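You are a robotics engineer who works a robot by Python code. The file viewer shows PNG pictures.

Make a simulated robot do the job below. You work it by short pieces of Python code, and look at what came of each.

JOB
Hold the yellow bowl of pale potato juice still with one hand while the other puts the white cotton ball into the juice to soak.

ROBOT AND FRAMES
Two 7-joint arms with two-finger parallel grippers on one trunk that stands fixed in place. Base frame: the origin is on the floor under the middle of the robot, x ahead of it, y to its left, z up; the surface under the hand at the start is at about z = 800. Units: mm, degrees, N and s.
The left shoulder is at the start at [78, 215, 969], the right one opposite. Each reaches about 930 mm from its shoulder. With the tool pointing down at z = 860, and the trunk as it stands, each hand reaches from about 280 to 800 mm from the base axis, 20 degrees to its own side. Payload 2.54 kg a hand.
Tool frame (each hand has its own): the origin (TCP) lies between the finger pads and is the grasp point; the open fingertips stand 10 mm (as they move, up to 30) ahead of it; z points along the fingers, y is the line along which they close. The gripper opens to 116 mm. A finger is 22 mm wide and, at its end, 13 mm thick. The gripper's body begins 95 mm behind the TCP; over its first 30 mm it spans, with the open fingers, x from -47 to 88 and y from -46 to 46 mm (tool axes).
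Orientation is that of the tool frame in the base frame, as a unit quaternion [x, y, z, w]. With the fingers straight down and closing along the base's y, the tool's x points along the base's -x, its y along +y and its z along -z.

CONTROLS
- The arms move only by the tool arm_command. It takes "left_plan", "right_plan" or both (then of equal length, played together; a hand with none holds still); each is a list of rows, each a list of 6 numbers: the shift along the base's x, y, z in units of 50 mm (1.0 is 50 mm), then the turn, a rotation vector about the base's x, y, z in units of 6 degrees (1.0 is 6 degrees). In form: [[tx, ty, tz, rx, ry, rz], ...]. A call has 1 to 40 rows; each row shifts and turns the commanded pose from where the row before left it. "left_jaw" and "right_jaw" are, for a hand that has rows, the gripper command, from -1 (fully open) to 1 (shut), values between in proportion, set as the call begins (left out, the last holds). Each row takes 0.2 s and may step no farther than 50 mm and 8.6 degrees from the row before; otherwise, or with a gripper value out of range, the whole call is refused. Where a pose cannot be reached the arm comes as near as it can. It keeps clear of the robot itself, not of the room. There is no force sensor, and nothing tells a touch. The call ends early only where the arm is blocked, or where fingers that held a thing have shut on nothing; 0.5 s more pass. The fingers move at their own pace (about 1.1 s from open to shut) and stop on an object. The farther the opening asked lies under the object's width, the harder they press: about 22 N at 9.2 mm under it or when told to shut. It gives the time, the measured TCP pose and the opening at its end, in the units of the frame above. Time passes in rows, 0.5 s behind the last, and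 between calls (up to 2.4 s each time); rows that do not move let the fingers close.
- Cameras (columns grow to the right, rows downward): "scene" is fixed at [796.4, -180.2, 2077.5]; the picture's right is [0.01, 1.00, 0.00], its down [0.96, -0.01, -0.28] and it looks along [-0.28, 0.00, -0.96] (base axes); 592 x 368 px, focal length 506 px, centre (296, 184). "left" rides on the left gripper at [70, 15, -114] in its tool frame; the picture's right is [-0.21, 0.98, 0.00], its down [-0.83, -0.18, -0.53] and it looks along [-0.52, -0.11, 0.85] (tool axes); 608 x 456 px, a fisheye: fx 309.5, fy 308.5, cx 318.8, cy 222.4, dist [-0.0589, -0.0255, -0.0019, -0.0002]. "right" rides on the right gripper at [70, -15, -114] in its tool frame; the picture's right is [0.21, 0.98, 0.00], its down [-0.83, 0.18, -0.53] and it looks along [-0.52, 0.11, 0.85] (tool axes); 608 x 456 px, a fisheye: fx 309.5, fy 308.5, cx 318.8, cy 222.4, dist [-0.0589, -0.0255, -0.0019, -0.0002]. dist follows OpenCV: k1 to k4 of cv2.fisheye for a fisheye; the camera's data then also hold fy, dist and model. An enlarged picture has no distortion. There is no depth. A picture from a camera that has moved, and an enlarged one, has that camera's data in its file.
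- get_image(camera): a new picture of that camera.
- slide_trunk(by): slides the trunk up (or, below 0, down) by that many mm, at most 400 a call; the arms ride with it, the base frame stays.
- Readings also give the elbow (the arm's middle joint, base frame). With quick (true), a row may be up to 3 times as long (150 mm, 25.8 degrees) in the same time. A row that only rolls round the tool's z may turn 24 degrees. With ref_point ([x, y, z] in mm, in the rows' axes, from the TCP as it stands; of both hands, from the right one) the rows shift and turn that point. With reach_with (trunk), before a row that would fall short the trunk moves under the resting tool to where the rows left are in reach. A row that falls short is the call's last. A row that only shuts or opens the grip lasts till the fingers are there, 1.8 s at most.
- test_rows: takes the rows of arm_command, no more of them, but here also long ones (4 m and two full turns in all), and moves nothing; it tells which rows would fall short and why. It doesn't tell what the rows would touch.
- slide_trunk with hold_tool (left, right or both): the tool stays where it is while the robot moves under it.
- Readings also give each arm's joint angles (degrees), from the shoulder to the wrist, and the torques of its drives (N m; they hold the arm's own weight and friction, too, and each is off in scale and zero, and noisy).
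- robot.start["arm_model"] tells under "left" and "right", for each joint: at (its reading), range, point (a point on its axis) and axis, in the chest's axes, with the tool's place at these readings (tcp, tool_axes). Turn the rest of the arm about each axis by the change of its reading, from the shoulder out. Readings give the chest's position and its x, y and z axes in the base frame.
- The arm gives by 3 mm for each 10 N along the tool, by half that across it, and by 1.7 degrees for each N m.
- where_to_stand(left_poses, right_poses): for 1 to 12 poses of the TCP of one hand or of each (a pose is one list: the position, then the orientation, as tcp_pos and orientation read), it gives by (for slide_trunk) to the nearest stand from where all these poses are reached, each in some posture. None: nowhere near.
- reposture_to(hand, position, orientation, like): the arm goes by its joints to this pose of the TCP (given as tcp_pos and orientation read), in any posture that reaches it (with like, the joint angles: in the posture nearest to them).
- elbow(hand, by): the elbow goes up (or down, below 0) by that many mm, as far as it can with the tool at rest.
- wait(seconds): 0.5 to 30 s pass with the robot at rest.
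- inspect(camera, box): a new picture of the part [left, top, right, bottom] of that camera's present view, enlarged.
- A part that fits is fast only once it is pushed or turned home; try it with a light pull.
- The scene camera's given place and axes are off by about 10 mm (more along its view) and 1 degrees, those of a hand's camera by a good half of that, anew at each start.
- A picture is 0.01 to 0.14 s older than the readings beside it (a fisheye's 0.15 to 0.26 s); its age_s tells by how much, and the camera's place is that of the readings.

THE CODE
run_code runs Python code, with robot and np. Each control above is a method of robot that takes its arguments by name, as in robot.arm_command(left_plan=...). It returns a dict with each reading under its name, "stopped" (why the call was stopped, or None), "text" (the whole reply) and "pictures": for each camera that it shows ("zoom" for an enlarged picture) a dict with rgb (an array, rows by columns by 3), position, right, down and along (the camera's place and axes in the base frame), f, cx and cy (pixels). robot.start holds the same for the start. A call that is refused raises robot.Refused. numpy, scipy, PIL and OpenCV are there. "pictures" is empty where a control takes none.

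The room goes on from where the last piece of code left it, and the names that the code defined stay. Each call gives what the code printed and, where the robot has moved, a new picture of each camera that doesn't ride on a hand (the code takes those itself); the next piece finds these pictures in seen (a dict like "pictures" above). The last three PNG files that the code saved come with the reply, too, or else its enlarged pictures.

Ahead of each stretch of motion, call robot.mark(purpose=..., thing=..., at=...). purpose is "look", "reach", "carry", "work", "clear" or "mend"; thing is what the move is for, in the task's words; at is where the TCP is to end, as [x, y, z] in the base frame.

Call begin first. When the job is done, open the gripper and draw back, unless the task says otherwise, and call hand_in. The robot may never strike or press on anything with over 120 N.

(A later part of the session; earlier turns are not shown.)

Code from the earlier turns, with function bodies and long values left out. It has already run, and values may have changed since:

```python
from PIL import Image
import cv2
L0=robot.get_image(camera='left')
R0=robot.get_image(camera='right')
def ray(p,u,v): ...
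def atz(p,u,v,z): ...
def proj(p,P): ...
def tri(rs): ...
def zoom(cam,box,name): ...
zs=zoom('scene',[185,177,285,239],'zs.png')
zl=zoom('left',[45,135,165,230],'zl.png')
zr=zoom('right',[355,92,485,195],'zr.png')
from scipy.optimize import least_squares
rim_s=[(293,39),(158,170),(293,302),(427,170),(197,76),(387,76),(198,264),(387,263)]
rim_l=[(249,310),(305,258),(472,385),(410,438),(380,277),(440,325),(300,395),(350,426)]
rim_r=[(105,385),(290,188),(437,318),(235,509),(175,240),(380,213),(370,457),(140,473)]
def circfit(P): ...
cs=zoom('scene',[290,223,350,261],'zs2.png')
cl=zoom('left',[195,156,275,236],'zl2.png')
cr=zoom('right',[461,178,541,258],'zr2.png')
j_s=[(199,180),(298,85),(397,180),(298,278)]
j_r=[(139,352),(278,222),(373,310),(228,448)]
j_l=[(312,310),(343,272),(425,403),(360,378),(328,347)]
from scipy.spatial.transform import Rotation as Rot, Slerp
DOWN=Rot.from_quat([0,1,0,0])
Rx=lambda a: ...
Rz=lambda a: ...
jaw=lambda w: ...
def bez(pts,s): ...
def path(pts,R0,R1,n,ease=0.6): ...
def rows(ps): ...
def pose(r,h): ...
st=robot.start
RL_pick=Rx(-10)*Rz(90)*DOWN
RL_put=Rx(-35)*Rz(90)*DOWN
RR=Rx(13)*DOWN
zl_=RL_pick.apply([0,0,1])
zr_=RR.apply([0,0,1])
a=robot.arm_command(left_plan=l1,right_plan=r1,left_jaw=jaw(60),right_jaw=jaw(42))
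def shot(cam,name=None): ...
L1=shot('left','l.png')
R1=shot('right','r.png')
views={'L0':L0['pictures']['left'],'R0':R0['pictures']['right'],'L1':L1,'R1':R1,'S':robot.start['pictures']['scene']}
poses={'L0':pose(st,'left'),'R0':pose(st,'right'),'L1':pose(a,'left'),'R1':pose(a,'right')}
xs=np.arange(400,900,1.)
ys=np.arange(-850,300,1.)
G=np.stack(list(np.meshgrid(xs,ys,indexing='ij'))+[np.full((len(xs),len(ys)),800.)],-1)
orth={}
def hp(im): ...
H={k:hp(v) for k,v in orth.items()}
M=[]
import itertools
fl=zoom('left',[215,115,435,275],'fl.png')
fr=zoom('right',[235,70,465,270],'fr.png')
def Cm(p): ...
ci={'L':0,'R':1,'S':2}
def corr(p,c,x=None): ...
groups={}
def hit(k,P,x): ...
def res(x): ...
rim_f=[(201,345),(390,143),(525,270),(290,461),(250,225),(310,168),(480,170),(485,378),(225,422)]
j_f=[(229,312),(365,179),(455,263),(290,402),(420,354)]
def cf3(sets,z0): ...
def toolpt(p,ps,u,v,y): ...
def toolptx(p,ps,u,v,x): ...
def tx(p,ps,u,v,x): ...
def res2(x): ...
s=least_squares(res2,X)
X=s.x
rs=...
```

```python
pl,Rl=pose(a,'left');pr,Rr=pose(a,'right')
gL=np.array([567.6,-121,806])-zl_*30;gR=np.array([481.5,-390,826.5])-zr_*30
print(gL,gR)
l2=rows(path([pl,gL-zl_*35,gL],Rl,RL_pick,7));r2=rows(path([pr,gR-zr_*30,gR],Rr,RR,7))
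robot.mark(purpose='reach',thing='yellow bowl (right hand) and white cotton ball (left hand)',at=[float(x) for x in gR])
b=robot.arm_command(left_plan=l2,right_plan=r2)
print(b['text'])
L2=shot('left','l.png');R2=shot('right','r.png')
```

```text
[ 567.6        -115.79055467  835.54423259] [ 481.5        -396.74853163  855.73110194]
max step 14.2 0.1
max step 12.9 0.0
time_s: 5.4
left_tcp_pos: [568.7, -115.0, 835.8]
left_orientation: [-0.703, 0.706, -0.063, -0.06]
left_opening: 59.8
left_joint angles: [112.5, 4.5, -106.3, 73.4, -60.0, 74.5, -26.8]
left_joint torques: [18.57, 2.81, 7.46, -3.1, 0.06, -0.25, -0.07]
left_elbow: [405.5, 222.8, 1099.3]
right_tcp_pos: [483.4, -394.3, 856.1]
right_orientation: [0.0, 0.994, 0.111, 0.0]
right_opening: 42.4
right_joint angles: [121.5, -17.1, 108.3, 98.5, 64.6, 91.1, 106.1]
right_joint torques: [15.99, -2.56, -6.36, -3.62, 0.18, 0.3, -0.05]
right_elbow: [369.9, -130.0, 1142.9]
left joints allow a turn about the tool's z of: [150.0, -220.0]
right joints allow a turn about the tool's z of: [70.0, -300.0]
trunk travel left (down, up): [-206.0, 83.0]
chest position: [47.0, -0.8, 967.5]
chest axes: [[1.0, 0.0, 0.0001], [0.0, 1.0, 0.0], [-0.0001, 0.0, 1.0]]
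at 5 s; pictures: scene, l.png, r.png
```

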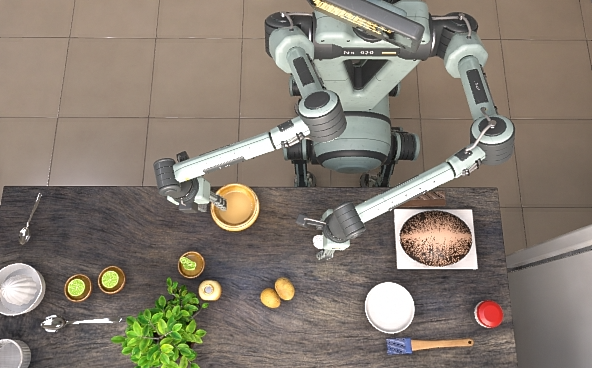

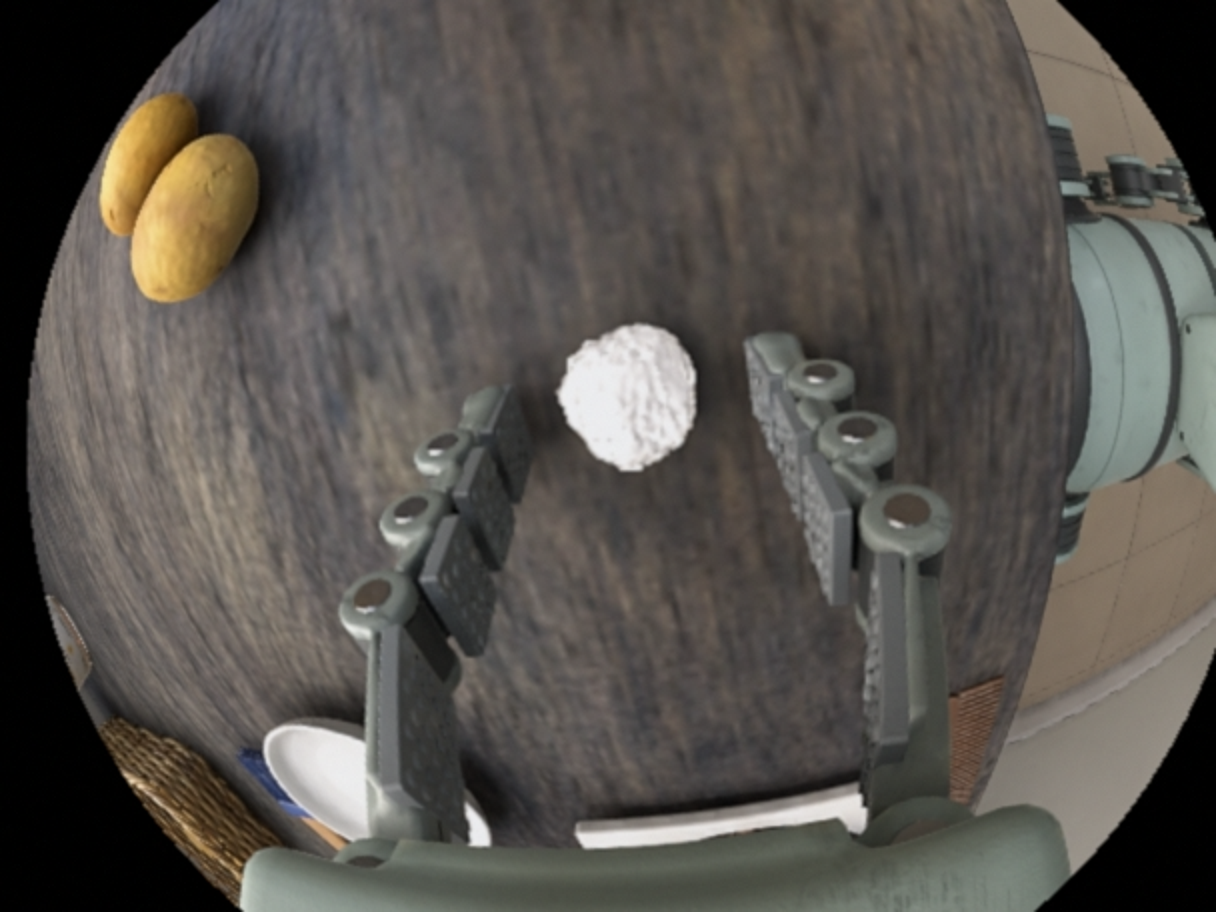

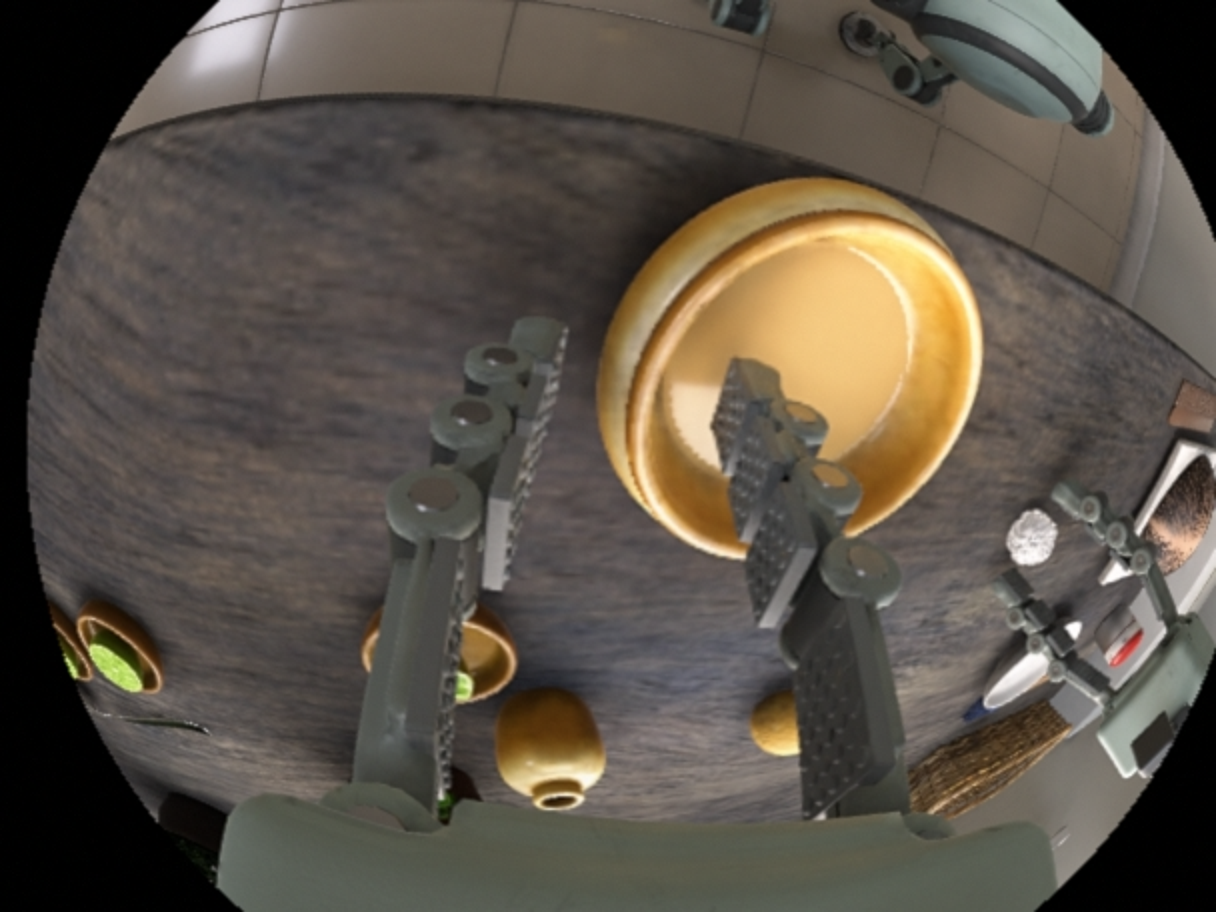

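```python
def ring(c,r,z,n=90):
    t=np.linspace(0,2*np.pi,n);return np.c_[c[0]+r*np.cos(t),c[1]+r*np.sin(t),np.full(n,z)]
def over(p,c,sets,name,sc=2):
    im=cv2.resize(p['rgb'],None,fx=sc,fy=sc,interpolation=cv2.INTER_CUBIC)
    for P,col in sets:
        for u,v in proj(corr(p,c),P): cv2.circle(im,(int(u*sc),int(v*sc)),2,col,-1)
    Image.fromarray(im).save(name)
f2=robot.inspect(camera='right',box=[245,70,505,300])['pictures']['zoom']
C=(481.6,-337)
over(f2,'R',[(ring(C,57.5,839.3),(255,0,0)),(ring(C,42.9,817.3),(0,0,255)),(ring(C,62.2,820),(0,255,0))],'f2.png')
print('ball in left view',atz(corr(L2,'L'),629/2,397/2,811))
f3=zoom('right',[470,220,590,340],'f3.png')
```

```text
ball in left view [ 568.04014503 -121.15388901  811.        ]
f3.png (608, 608, 3) {'position': array([ 412. , -434.5,  964.1]), 'right': array([-0.214 ,  0.9522,  0.218 ]), 'down': array([0.8246, 0.0564, 0.5629]), 'along': array([ 0.5236,  0.3002, -0.7973]), 'f': 545.8, 'cx': -295.9, 'cy': 110.7, 'age_s': 0.22}
at 5 s; pictures: f2.png, f3.png
```

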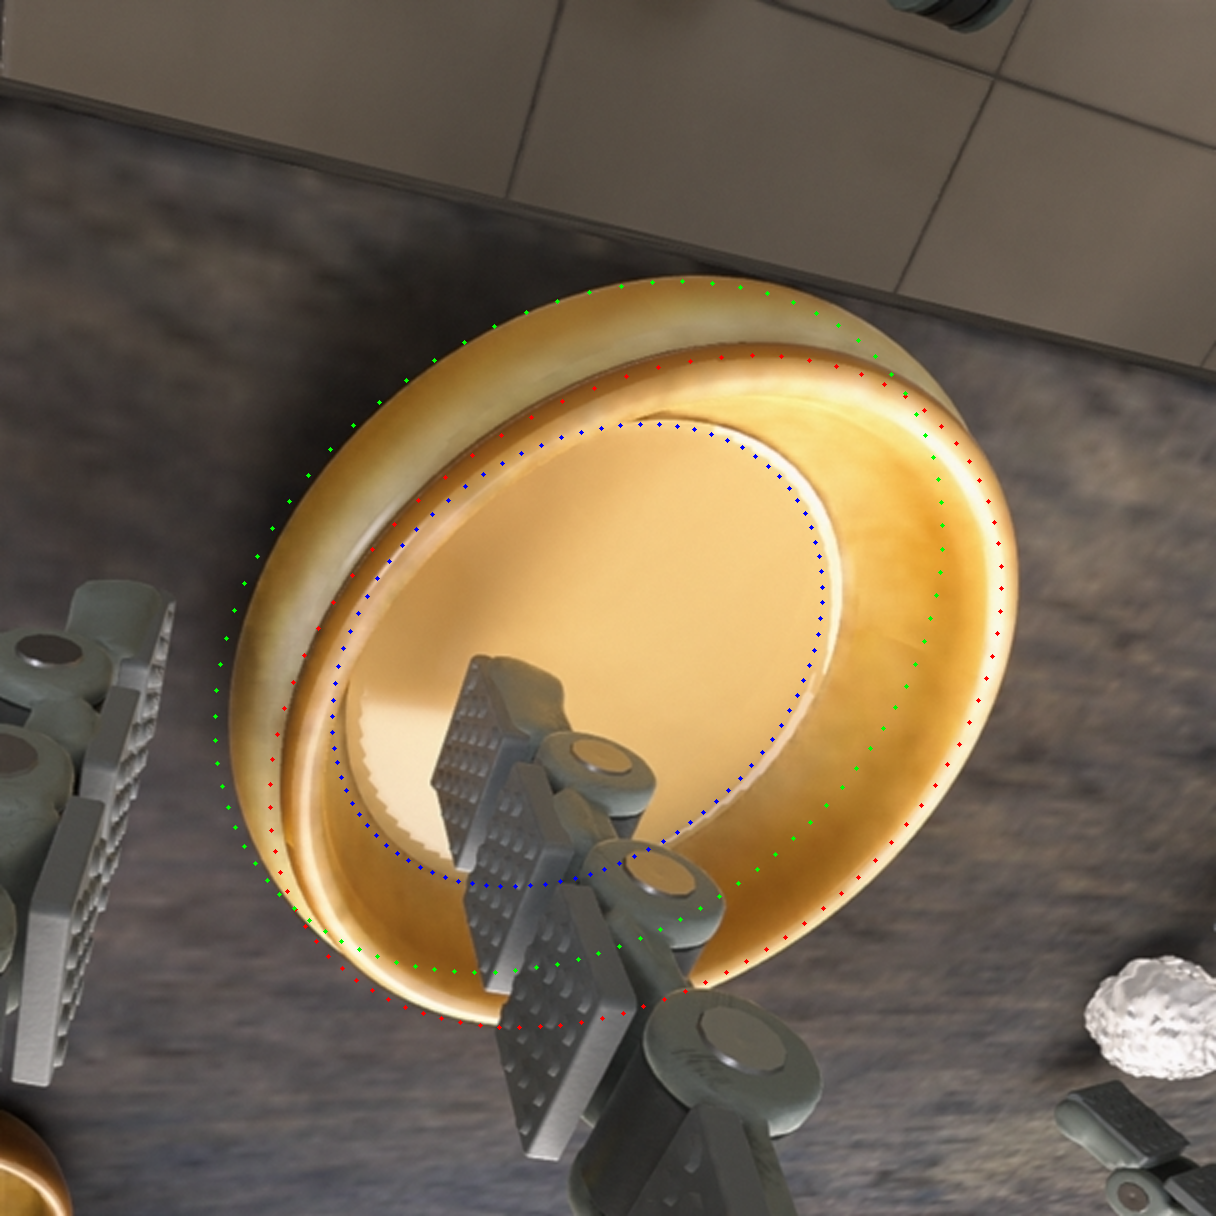

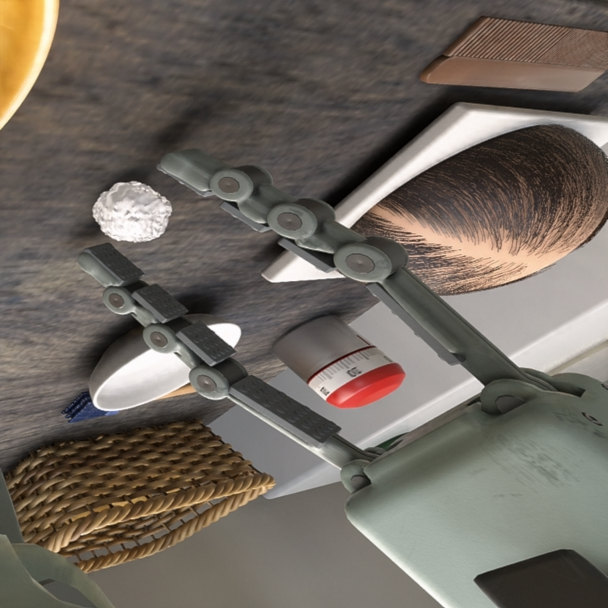

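```python
q=corr(f2,'R')
rim2=np.array([(281,800),(770,342),(1018,580),(490,1025),(400,512),(560,393),(930,400),(900,860),(720,977),(340,950)])/2
for z in (837,839.3,842): print(z,circfit(np.array([atz(q,u,v,z) for u,v in rim2])))
pr,Rr=pose(b,'right');pl,Rl=pose(b,'left')
print('right tip',pr+Rr.apply([0,0.3,30]))
print('left tip',pl+Rl.apply([0,0.6,27]))
tips=np.array([pl+Rl.apply([x,y,27]) for x in (-10,10) for y in (-30,30)])
over(f3,'R',[(tips,(255,0,0)),(np.array([[568,-121,811]]),(0,0,255))],'f3.png')
```

```text
837 (array([ 481.8, -333. ,   59.5]), np.float64(1.04))
839.3 (array([ 480.5, -334.9,   58.4]), np.float64(1.02))
842 (array([ 479. , -337.1,   57.1]), np.float64(0.99))
right tip [ 483.4        -387.38971247  826.90517295]
left tip [ 568.20415451 -119.67621649  809.20588154]
at 5 s; pictures: f3.png
```

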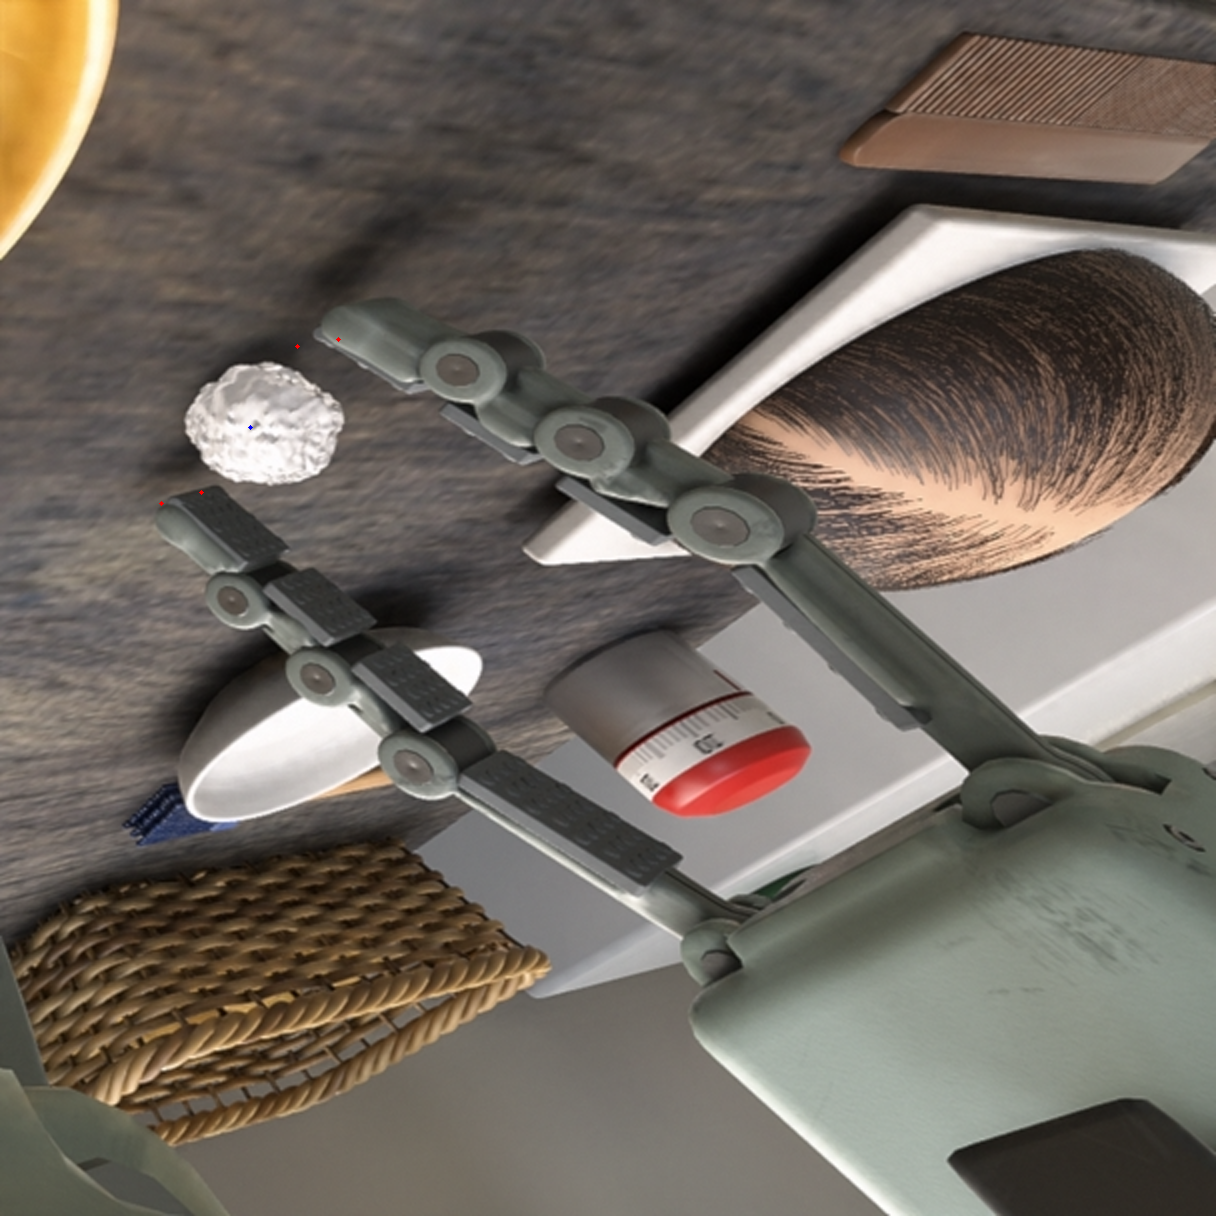

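```python
robot.mark(purpose='reach',thing='yellow bowl (right hand) and white cotton ball (left hand)',at=[482,-395.3,856])
Z=[0.]*6
c=robot.arm_command(left_plan=[[0,0,-1/50,0,0,0],Z,Z],right_plan=[[-1.5/50,-1/50,0,0,0,0],Z,Z],left_jaw=jaw(26),right_jaw=jaw(12.2))
print(c['text'])
L3=shot('left','l.png');R3=shot('right','r.png')
```

```text
time_s: 6.1
left_tcp_pos: [568.4, -115.0, 833.9]
left_orientation: [0.705, -0.704, 0.063, 0.06]
left_opening: 26.0
left_joint angles: [112.4, 4.5, -106.4, 73.5, -60.1, 74.3, -26.4]
left_joint torques: [18.77, 3.48, 7.78, -3.16, 0.12, -0.34, -0.07]
left_elbow: [405.5, 222.8, 1099.3]
right_tcp_pos: [482.2, -396.1, 855.0]
right_orientation: [0.0, 0.994, 0.111, 0.0]
right_opening: 14.4
right_joint angles: [121.5, -17.0, 108.1, 98.6, 64.6, 91.1, 105.9]
right_joint torques: [16.43, -2.39, -6.34, -3.52, 0.17, 0.57, 0.05]
right_elbow: [370.6, -132.0, 1140.8]
left joints allow a turn about the tool's z of: [150.0, -220.0]
right joints allow a turn about the tool's z of: [70.0, -300.0]
trunk travel left (down, up): [-206.0, 83.0]
chest position: [47.1, -0.9, 967.5]
chest axes: [[1.0, 0.0, 0.0], [0.0, 1.0, 0.0001], [0.0, -0.0001, 1.0]]
at 6 s; pictures: scene, l.png, r.png
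```

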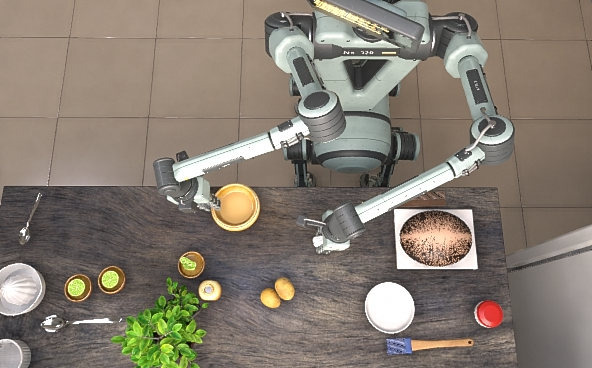

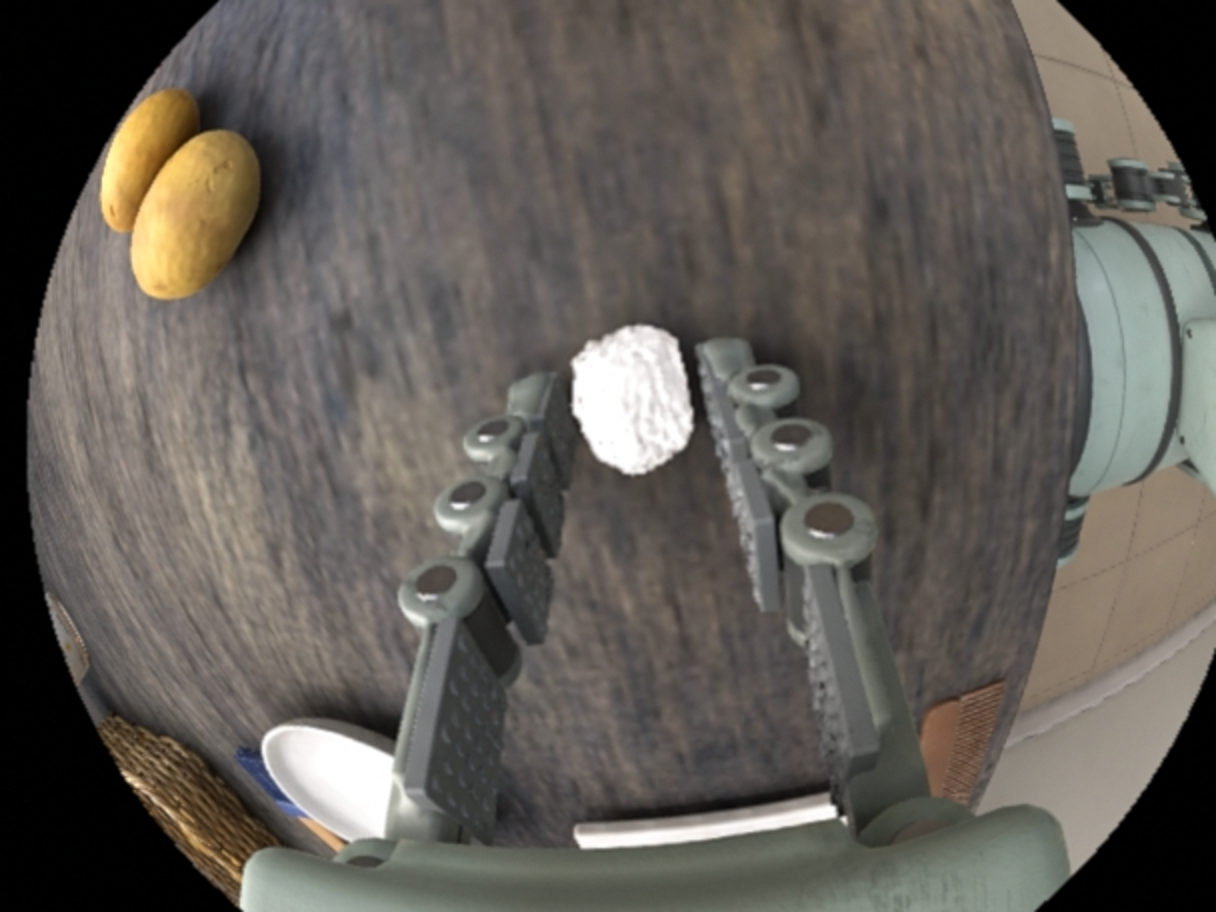

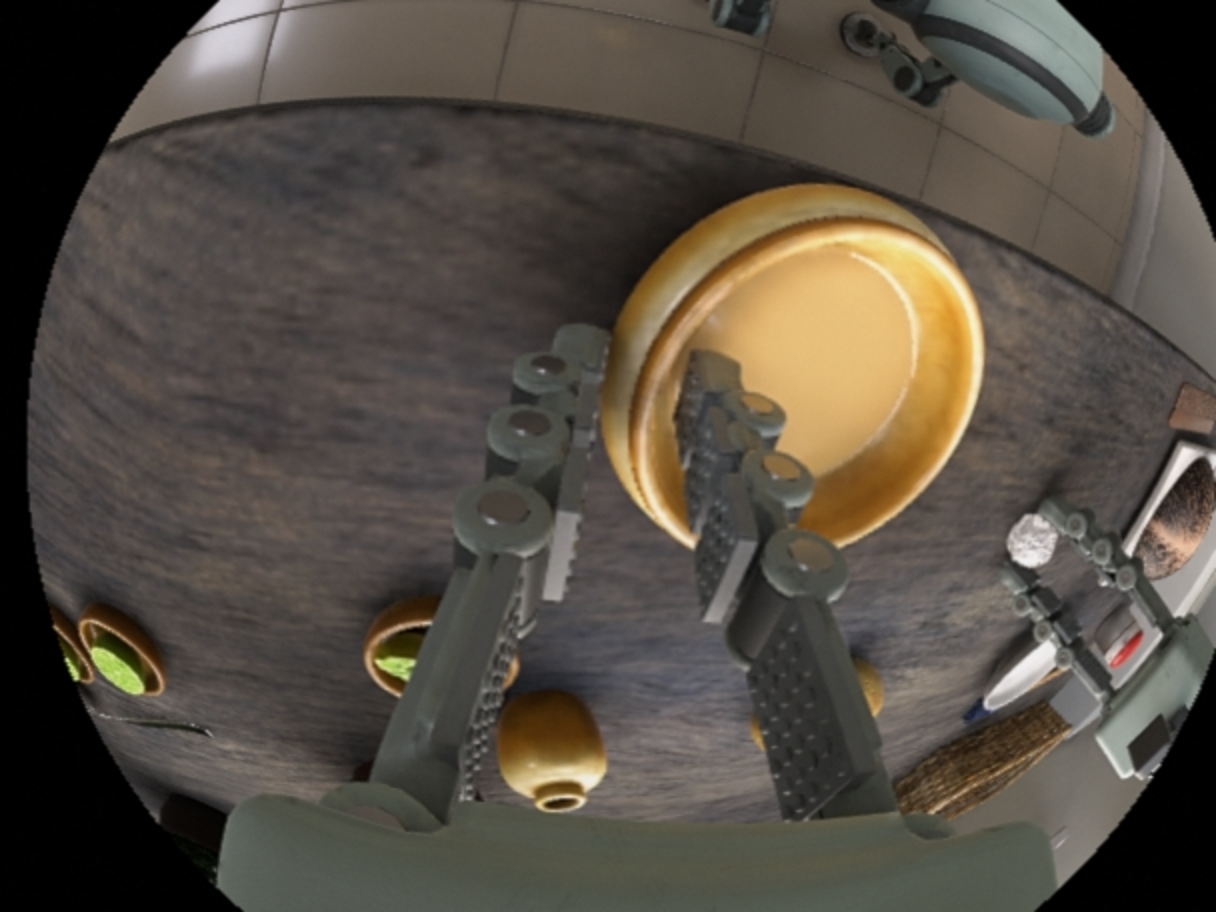

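```python
g1=zoom('left',[245,135,395,275],'g1.png')
g2=zoom('right',[260,130,410,280],'g2.png')
g3=zoom('right',[490,235,560,305],'g3.png')
```

```text
g1.png (608, 608, 3) {'position': array([ 551.8, -163.3,  959.9]), 'right': array([-0.9772,  0.2079, -0.0436]), 'down': array([0.1757, 0.9063, 0.3843]), 'along': array([ 0.1194,  0.3679, -0.9222]), 'f': 1184.4, 'cx': 298.8, 'cy': 376.9, 'age_s': 0.221}
g2.png (608, 608, 3) {'position': array([ 412.1, -436.7,  963.4]), 'right': array([-0.2148,  0.9528,  0.2145]), 'down': array([0.8248, 0.0593, 0.5623]), 'along': array([ 0.5231,  0.2976, -0.7986]), 'f': 1171.4, 'cx': 235.2, 'cy': 377.8, 'age_s': 0.234}
g3.png (608, 608, 3) {'position': array([ 412.1, -436.7,  963.4]), 'right': array([-0.2148,  0.9528,  0.2145]), 'down': array([0.8248, 0.0593, 0.5623]), 'along': array([ 0.5231,  0.2976, -0.7986]), 'f': 1204.4, 'cx': -764.7, 'cy': 39.9, 'age_s': 0.234}
at 6 s; pictures: g1.png, g2.png, g3.png
```

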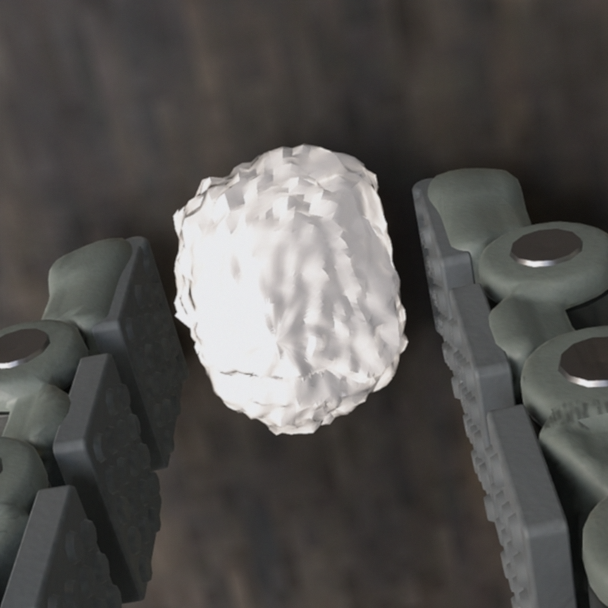

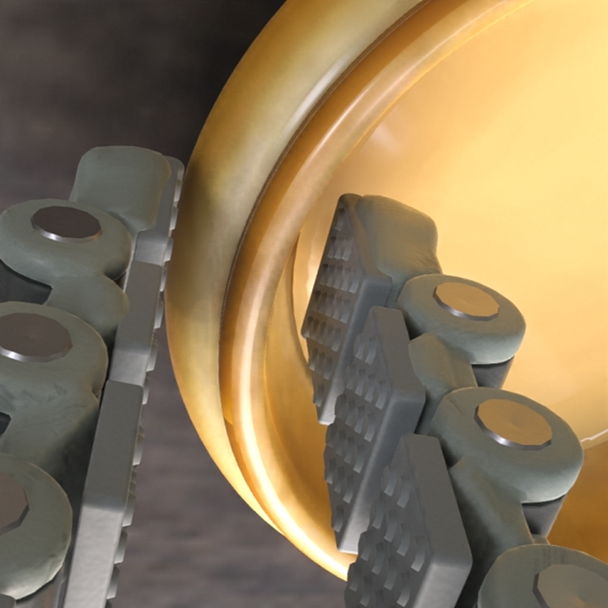

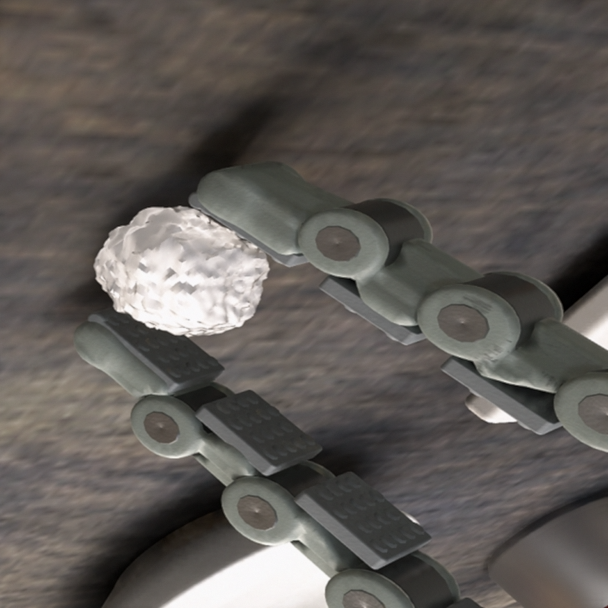

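```python
d=robot.arm_command(left_plan=[Z],right_plan=[Z],left_jaw=jaw(20),right_jaw=jaw(7))
print(d['text'])
g1=zoom('left',[245,135,395,275],'g1.png')
g2=robot.inspect(camera='right',box=[245,70,505,300])['pictures']['zoom']
over(g2,'R',[(ring(C,57.5,839.3),(255,0,0)),(ring(C,42.9,817.3),(0,0,255)),(ring(C,62.2,820),(0,255,0))],'g2.png')
g3=zoom('scene',[185,177,285,239],'g3.png')
```

```text
time_s: 6.9
left_tcp_pos: [568.5, -114.9, 833.8]
left_orientation: [0.705, -0.704, 0.063, 0.06]
left_opening: 21.0
left_joint angles: [112.4, 4.5, -106.4, 73.5, -60.1, 74.3, -26.4]
left_joint torques: [18.54, 3.54, 7.99, -3.18, 0.1, -0.36, -0.07]
left_elbow: [405.5, 222.8, 1099.3]
right_tcp_pos: [481.3, -397.0, 856.1]
right_orientation: [0.001, 0.993, 0.115, 0.002]
right_opening: 14.1
right_joint angles: [121.6, -16.6, 108.2, 98.6, 64.6, 91.3, 105.7]
right_joint torques: [16.63, -1.53, -6.18, -3.32, -0.14, 0.59, -0.01]
right_elbow: [372.6, -132.7, 1140.2]
left joints allow a turn about the tool's z of: [150.0, -220.0]
right joints allow a turn about the tool's z of: [70.0, -300.0]
trunk travel left (down, up): [-206.0, 83.0]
chest position: [47.1, -0.8, 967.5]
chest axes: [[1.0, 0.0, -0.0001], [0.0, 1.0, 0.0], [0.0001, 0.0, 1.0]]
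g1.png (608, 608, 3) {'position': array([ 551.9, -163.2,  959.9]), 'right': array([-0.9772,  0.2079, -0.0433]), 'down': array([0.1758, 0.9064, 0.3841]), 'along': array([ 0.1191,  0.3678, -0.9222]), 'f': 1184.4, 'cx': 298.8, 'cy': 376.9, 'age_s': 0.219}
g3.png (368, 592, 3) {'position': array([ 796.4, -180.2, 2077.5]), 'right': array([0.0125, 0.9999, 0.    ]), 'down': array([ 0.9604, -0.012 , -0.2782]), 'along': array([-0.2782,  0.0035, -0.9605]), 'f': 2992.8, 'cx': 657.1, 'cy': 41.9, 'age_s': 0.11}
at 7 s; pictures: scene, g1.png, g2.png, g3.png
```

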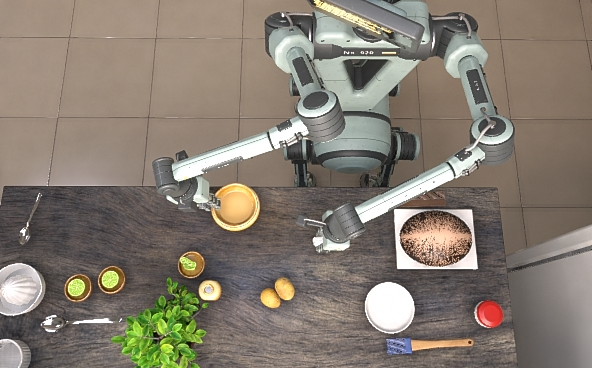

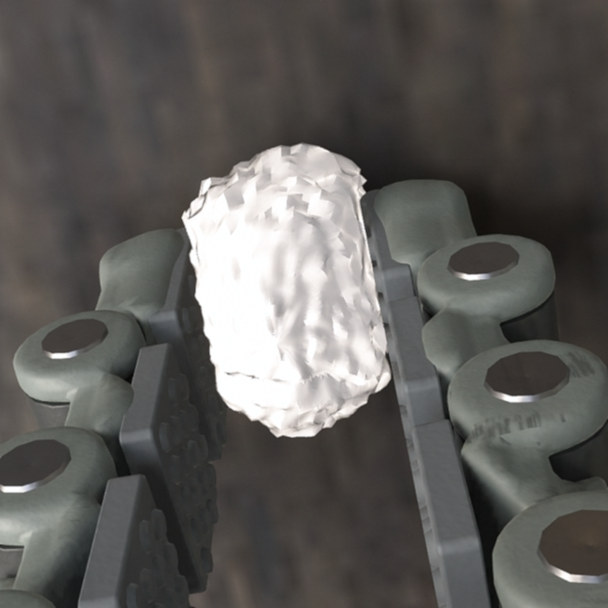

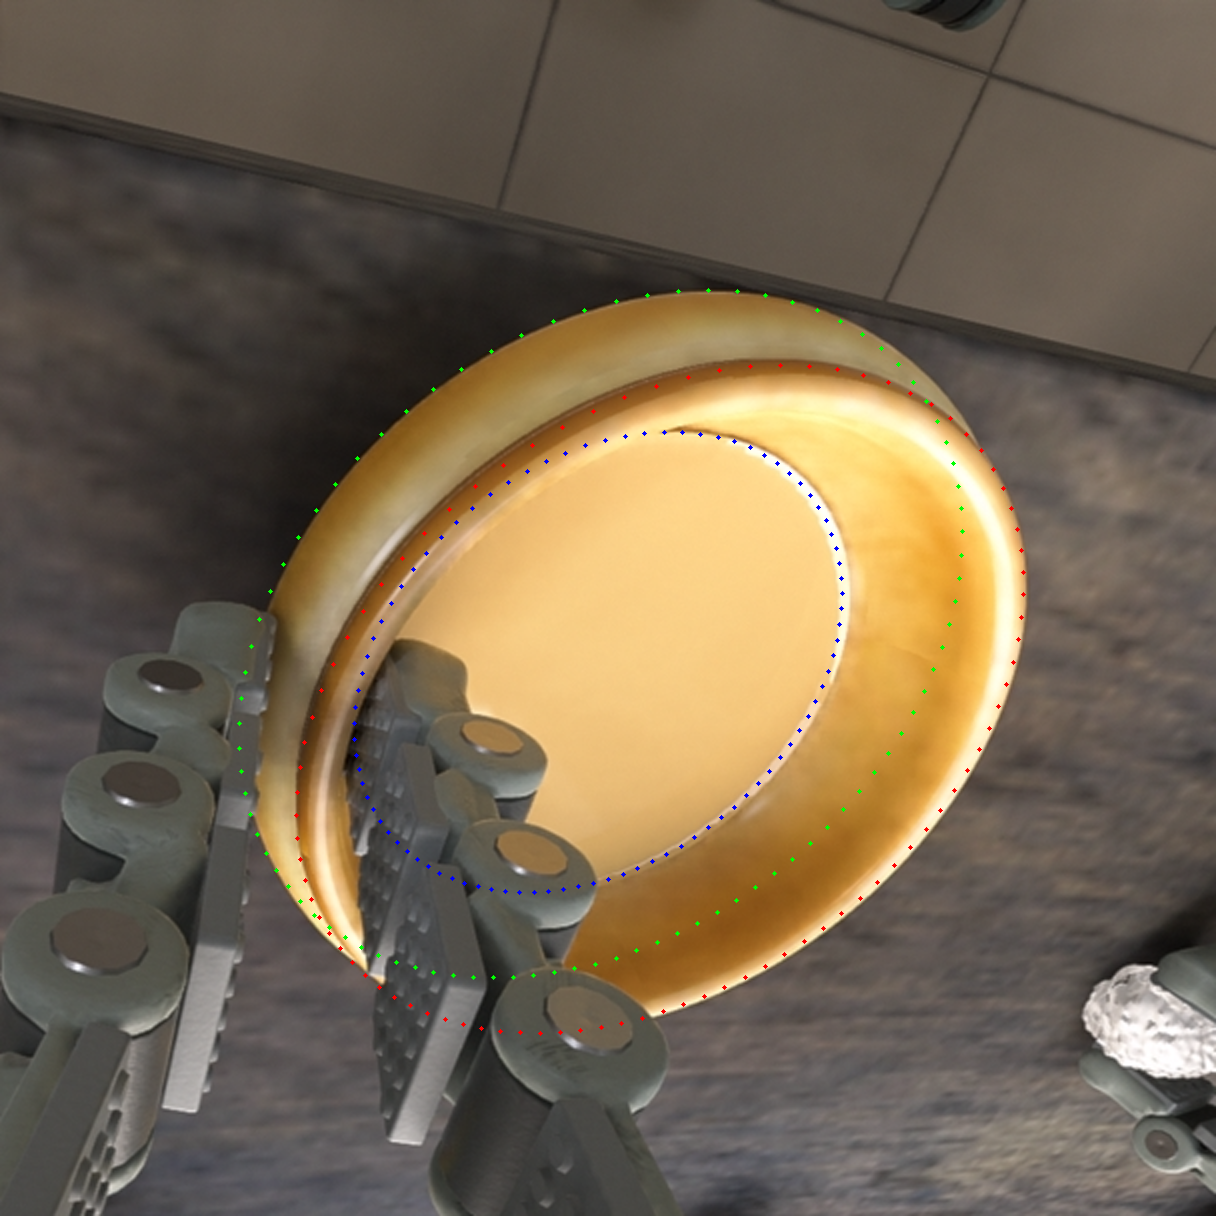

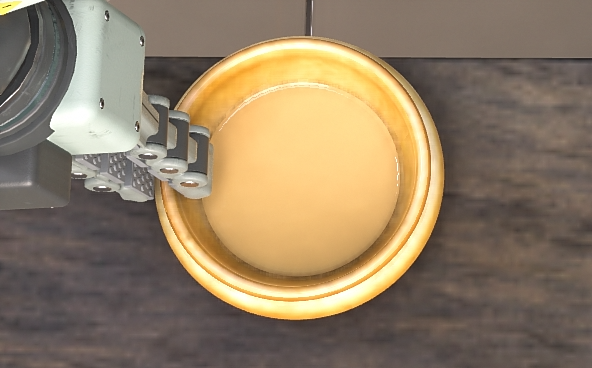

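```python
g1=zoom('scene',[280,185,400,265],'g1.png')
g2=zoom('scene',[140,140,270,235],'g2.png')
pl,Rl=pose(d,'left');pr,Rr=pose(d,'right')
box=np.array([[x,y,z] for x in (-47,88) for y in (-46,0,46) for z in (-95,-125)])
over(g1,'S',[(pl+Rl.apply(box),(255,0,0))],'g1.png')
over(g2,'S',[(pr+Rr.apply(box),(255,0,0))],'g2.png')
bt=Rl.inv().apply(np.array([568.3,-120.8,811])-pl);print(bt)
put=np.array([481.3,-332.5,831])-RL_put.apply(bt);hov=put+[0,14,42]
l3=rows(path([pl,pl+[0,0,90],hov+[15,55,55],hov],Rl,RL_put,13));l4=rows(path([hov,put],RL_put,RL_put,5))
print(put,hov,robot.test_rows(left_plan=l3+l4)['text'])
```

```text
g1.png (368, 592, 3) {'position': array([ 796.4, -180.2, 2077.5]), 'right': array([0.0125, 0.9999, 0.    ]), 'down': array([ 0.9604, -0.012 , -0.2782]), 'along': array([-0.2782,  0.0035, -0.9605]), 'f': 2325.5, 'cx': 93.6, 'cy': -4.6, 'age_s': 0.11}
g2.png (368, 592, 3) {'position': array([ 796.4, -180.2, 2077.5]), 'right': array([0.0125, 0.9999, 0.    ]), 'down': array([ 0.9604, -0.012 , -0.2782]), 'along': array([-0.2782,  0.0035, -0.9605]), 'f': 1958.3, 'cx': 648.5, 'cy': 170.4, 'age_s': 0.11}
[ 1.85990542  0.30403755 23.47633517]
max step 27.5 2.5
max step 11.4 0.0
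[ 481.60403755 -317.51098201  849.16389002] [ 481.60403755 -303.51098201  891.16389002] every row is in reach
at 7 s; pictures: scene, g1.png, g2.png
```

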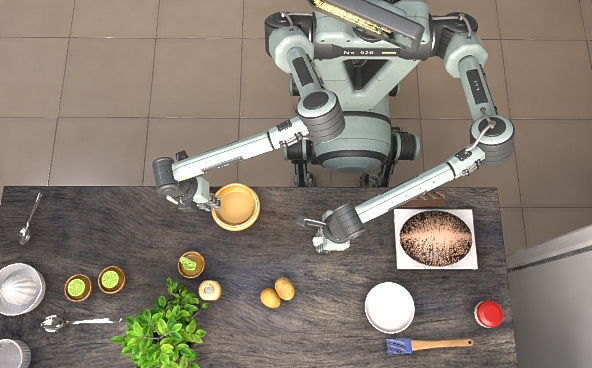

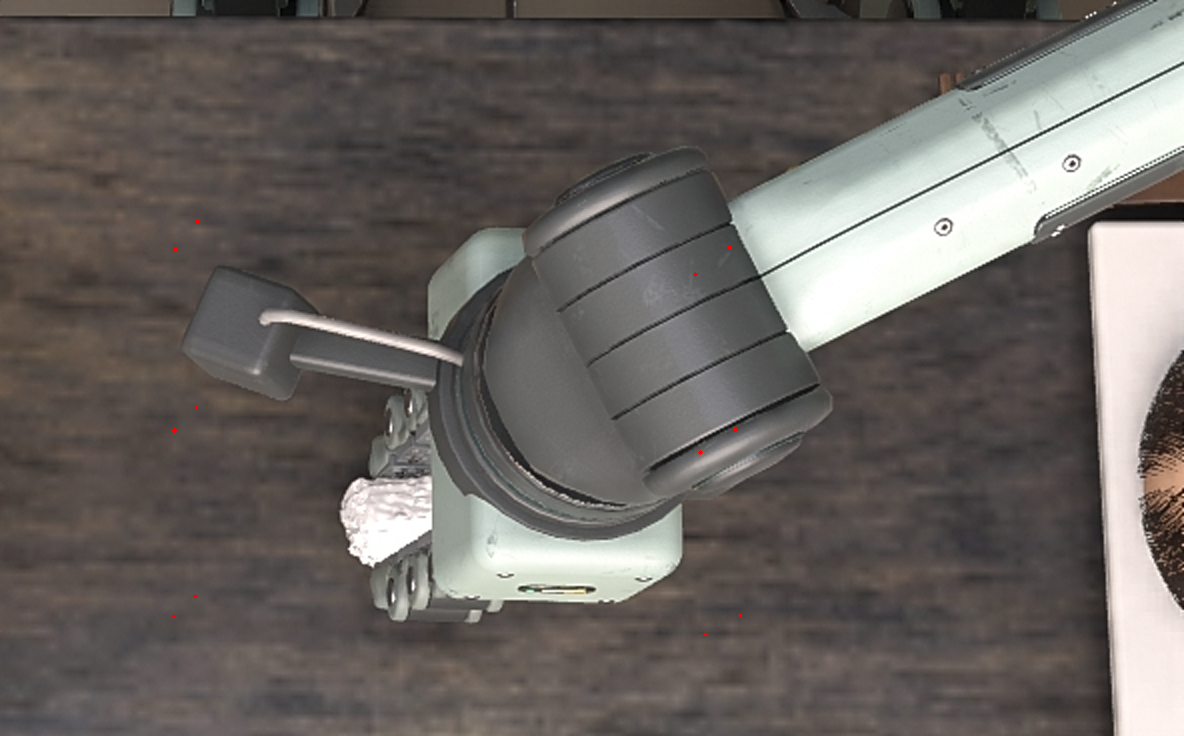

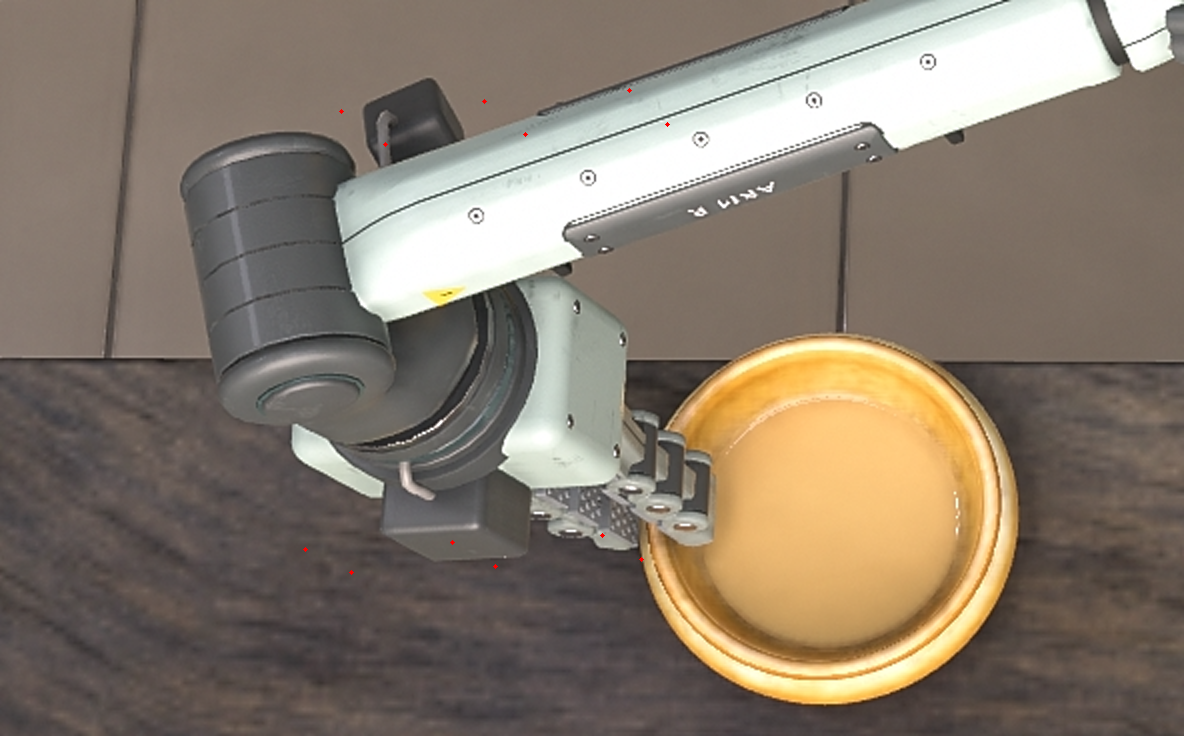

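```python
RL_put=Rz(-20)*Rx(-35)*Rz(90)*DOWN
put=np.array([482,-333,831])-RL_put.apply(bt);hov=put+[5,13,42]
l3=rows(path([pl,pl+[0,0,90],hov+[18,55,50],hov],Rl,RL_put,13));l4=rows(path([hov,put],RL_put,RL_put,5))
t=robot.test_rows(left_plan=l3+l4)['text'];print(put,hov,t)
if 'every row is in reach' in t:
    robot.mark(purpose='carry',thing='white cotton ball',at=[float(x) for x in put])
    e=robot.arm_command(left_plan=l3);print(e['text'])
    L4=shot('left');R4=shot('right')
    C=(481.2,-336)
    sets=[(ring(C,57.5,839.3),(255,0,0)),(ring(C,42.9,817.3),(0,0,255))]
    over(L4,'L',sets,'l.png');over(R4,'R',sets,'r.png')
```

```text
max step 27.0 3.2
max step 11.4 0.0
[ 487.41224793 -319.01891737  849.16389002] [ 492.41224793 -306.01891737  891.16389002] every row is in reach
time_s: 9.9
left_tcp_pos: [491.7, -306.3, 891.1]
left_orientation: [-0.547, 0.781, -0.172, -0.247]
left_opening: 21.0
left_joint angles: [104.4, -10.0, -90.8, 60.3, -52.9, 67.3, -43.0]
left_joint torques: [18.52, 3.98, 8.42, -1.39, 0.57, -0.9, -0.06]
left_elbow: [409.5, 133.3, 1055.3]
right_tcp_pos: [481.3, -396.9, 856.2]
right_orientation: [0.001, 0.993, 0.115, 0.002]
right_opening: 14.1
right_joint angles: [121.5, -16.7, 108.3, 98.7, 64.7, 91.1, 105.7]
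right_joint torques: [15.89, -2.3, -6.59, -3.68, -0.02, 0.26, 0.05]
right_elbow: [372.3, -131.3, 1140.3]
left joints allow a turn about the tool's z of: [130.0, -240.0]
trunk travel left (down, up): [-206.0, 83.0]
chest position: [47.8, -0.7, 969.9]
chest axes: [[1.0, 0.0, 0.0], [0.0, 1.0, 0.0], [0.0, 0.0, 1.0]]
at 10 s; pictures: scene, l.png, r.png
```

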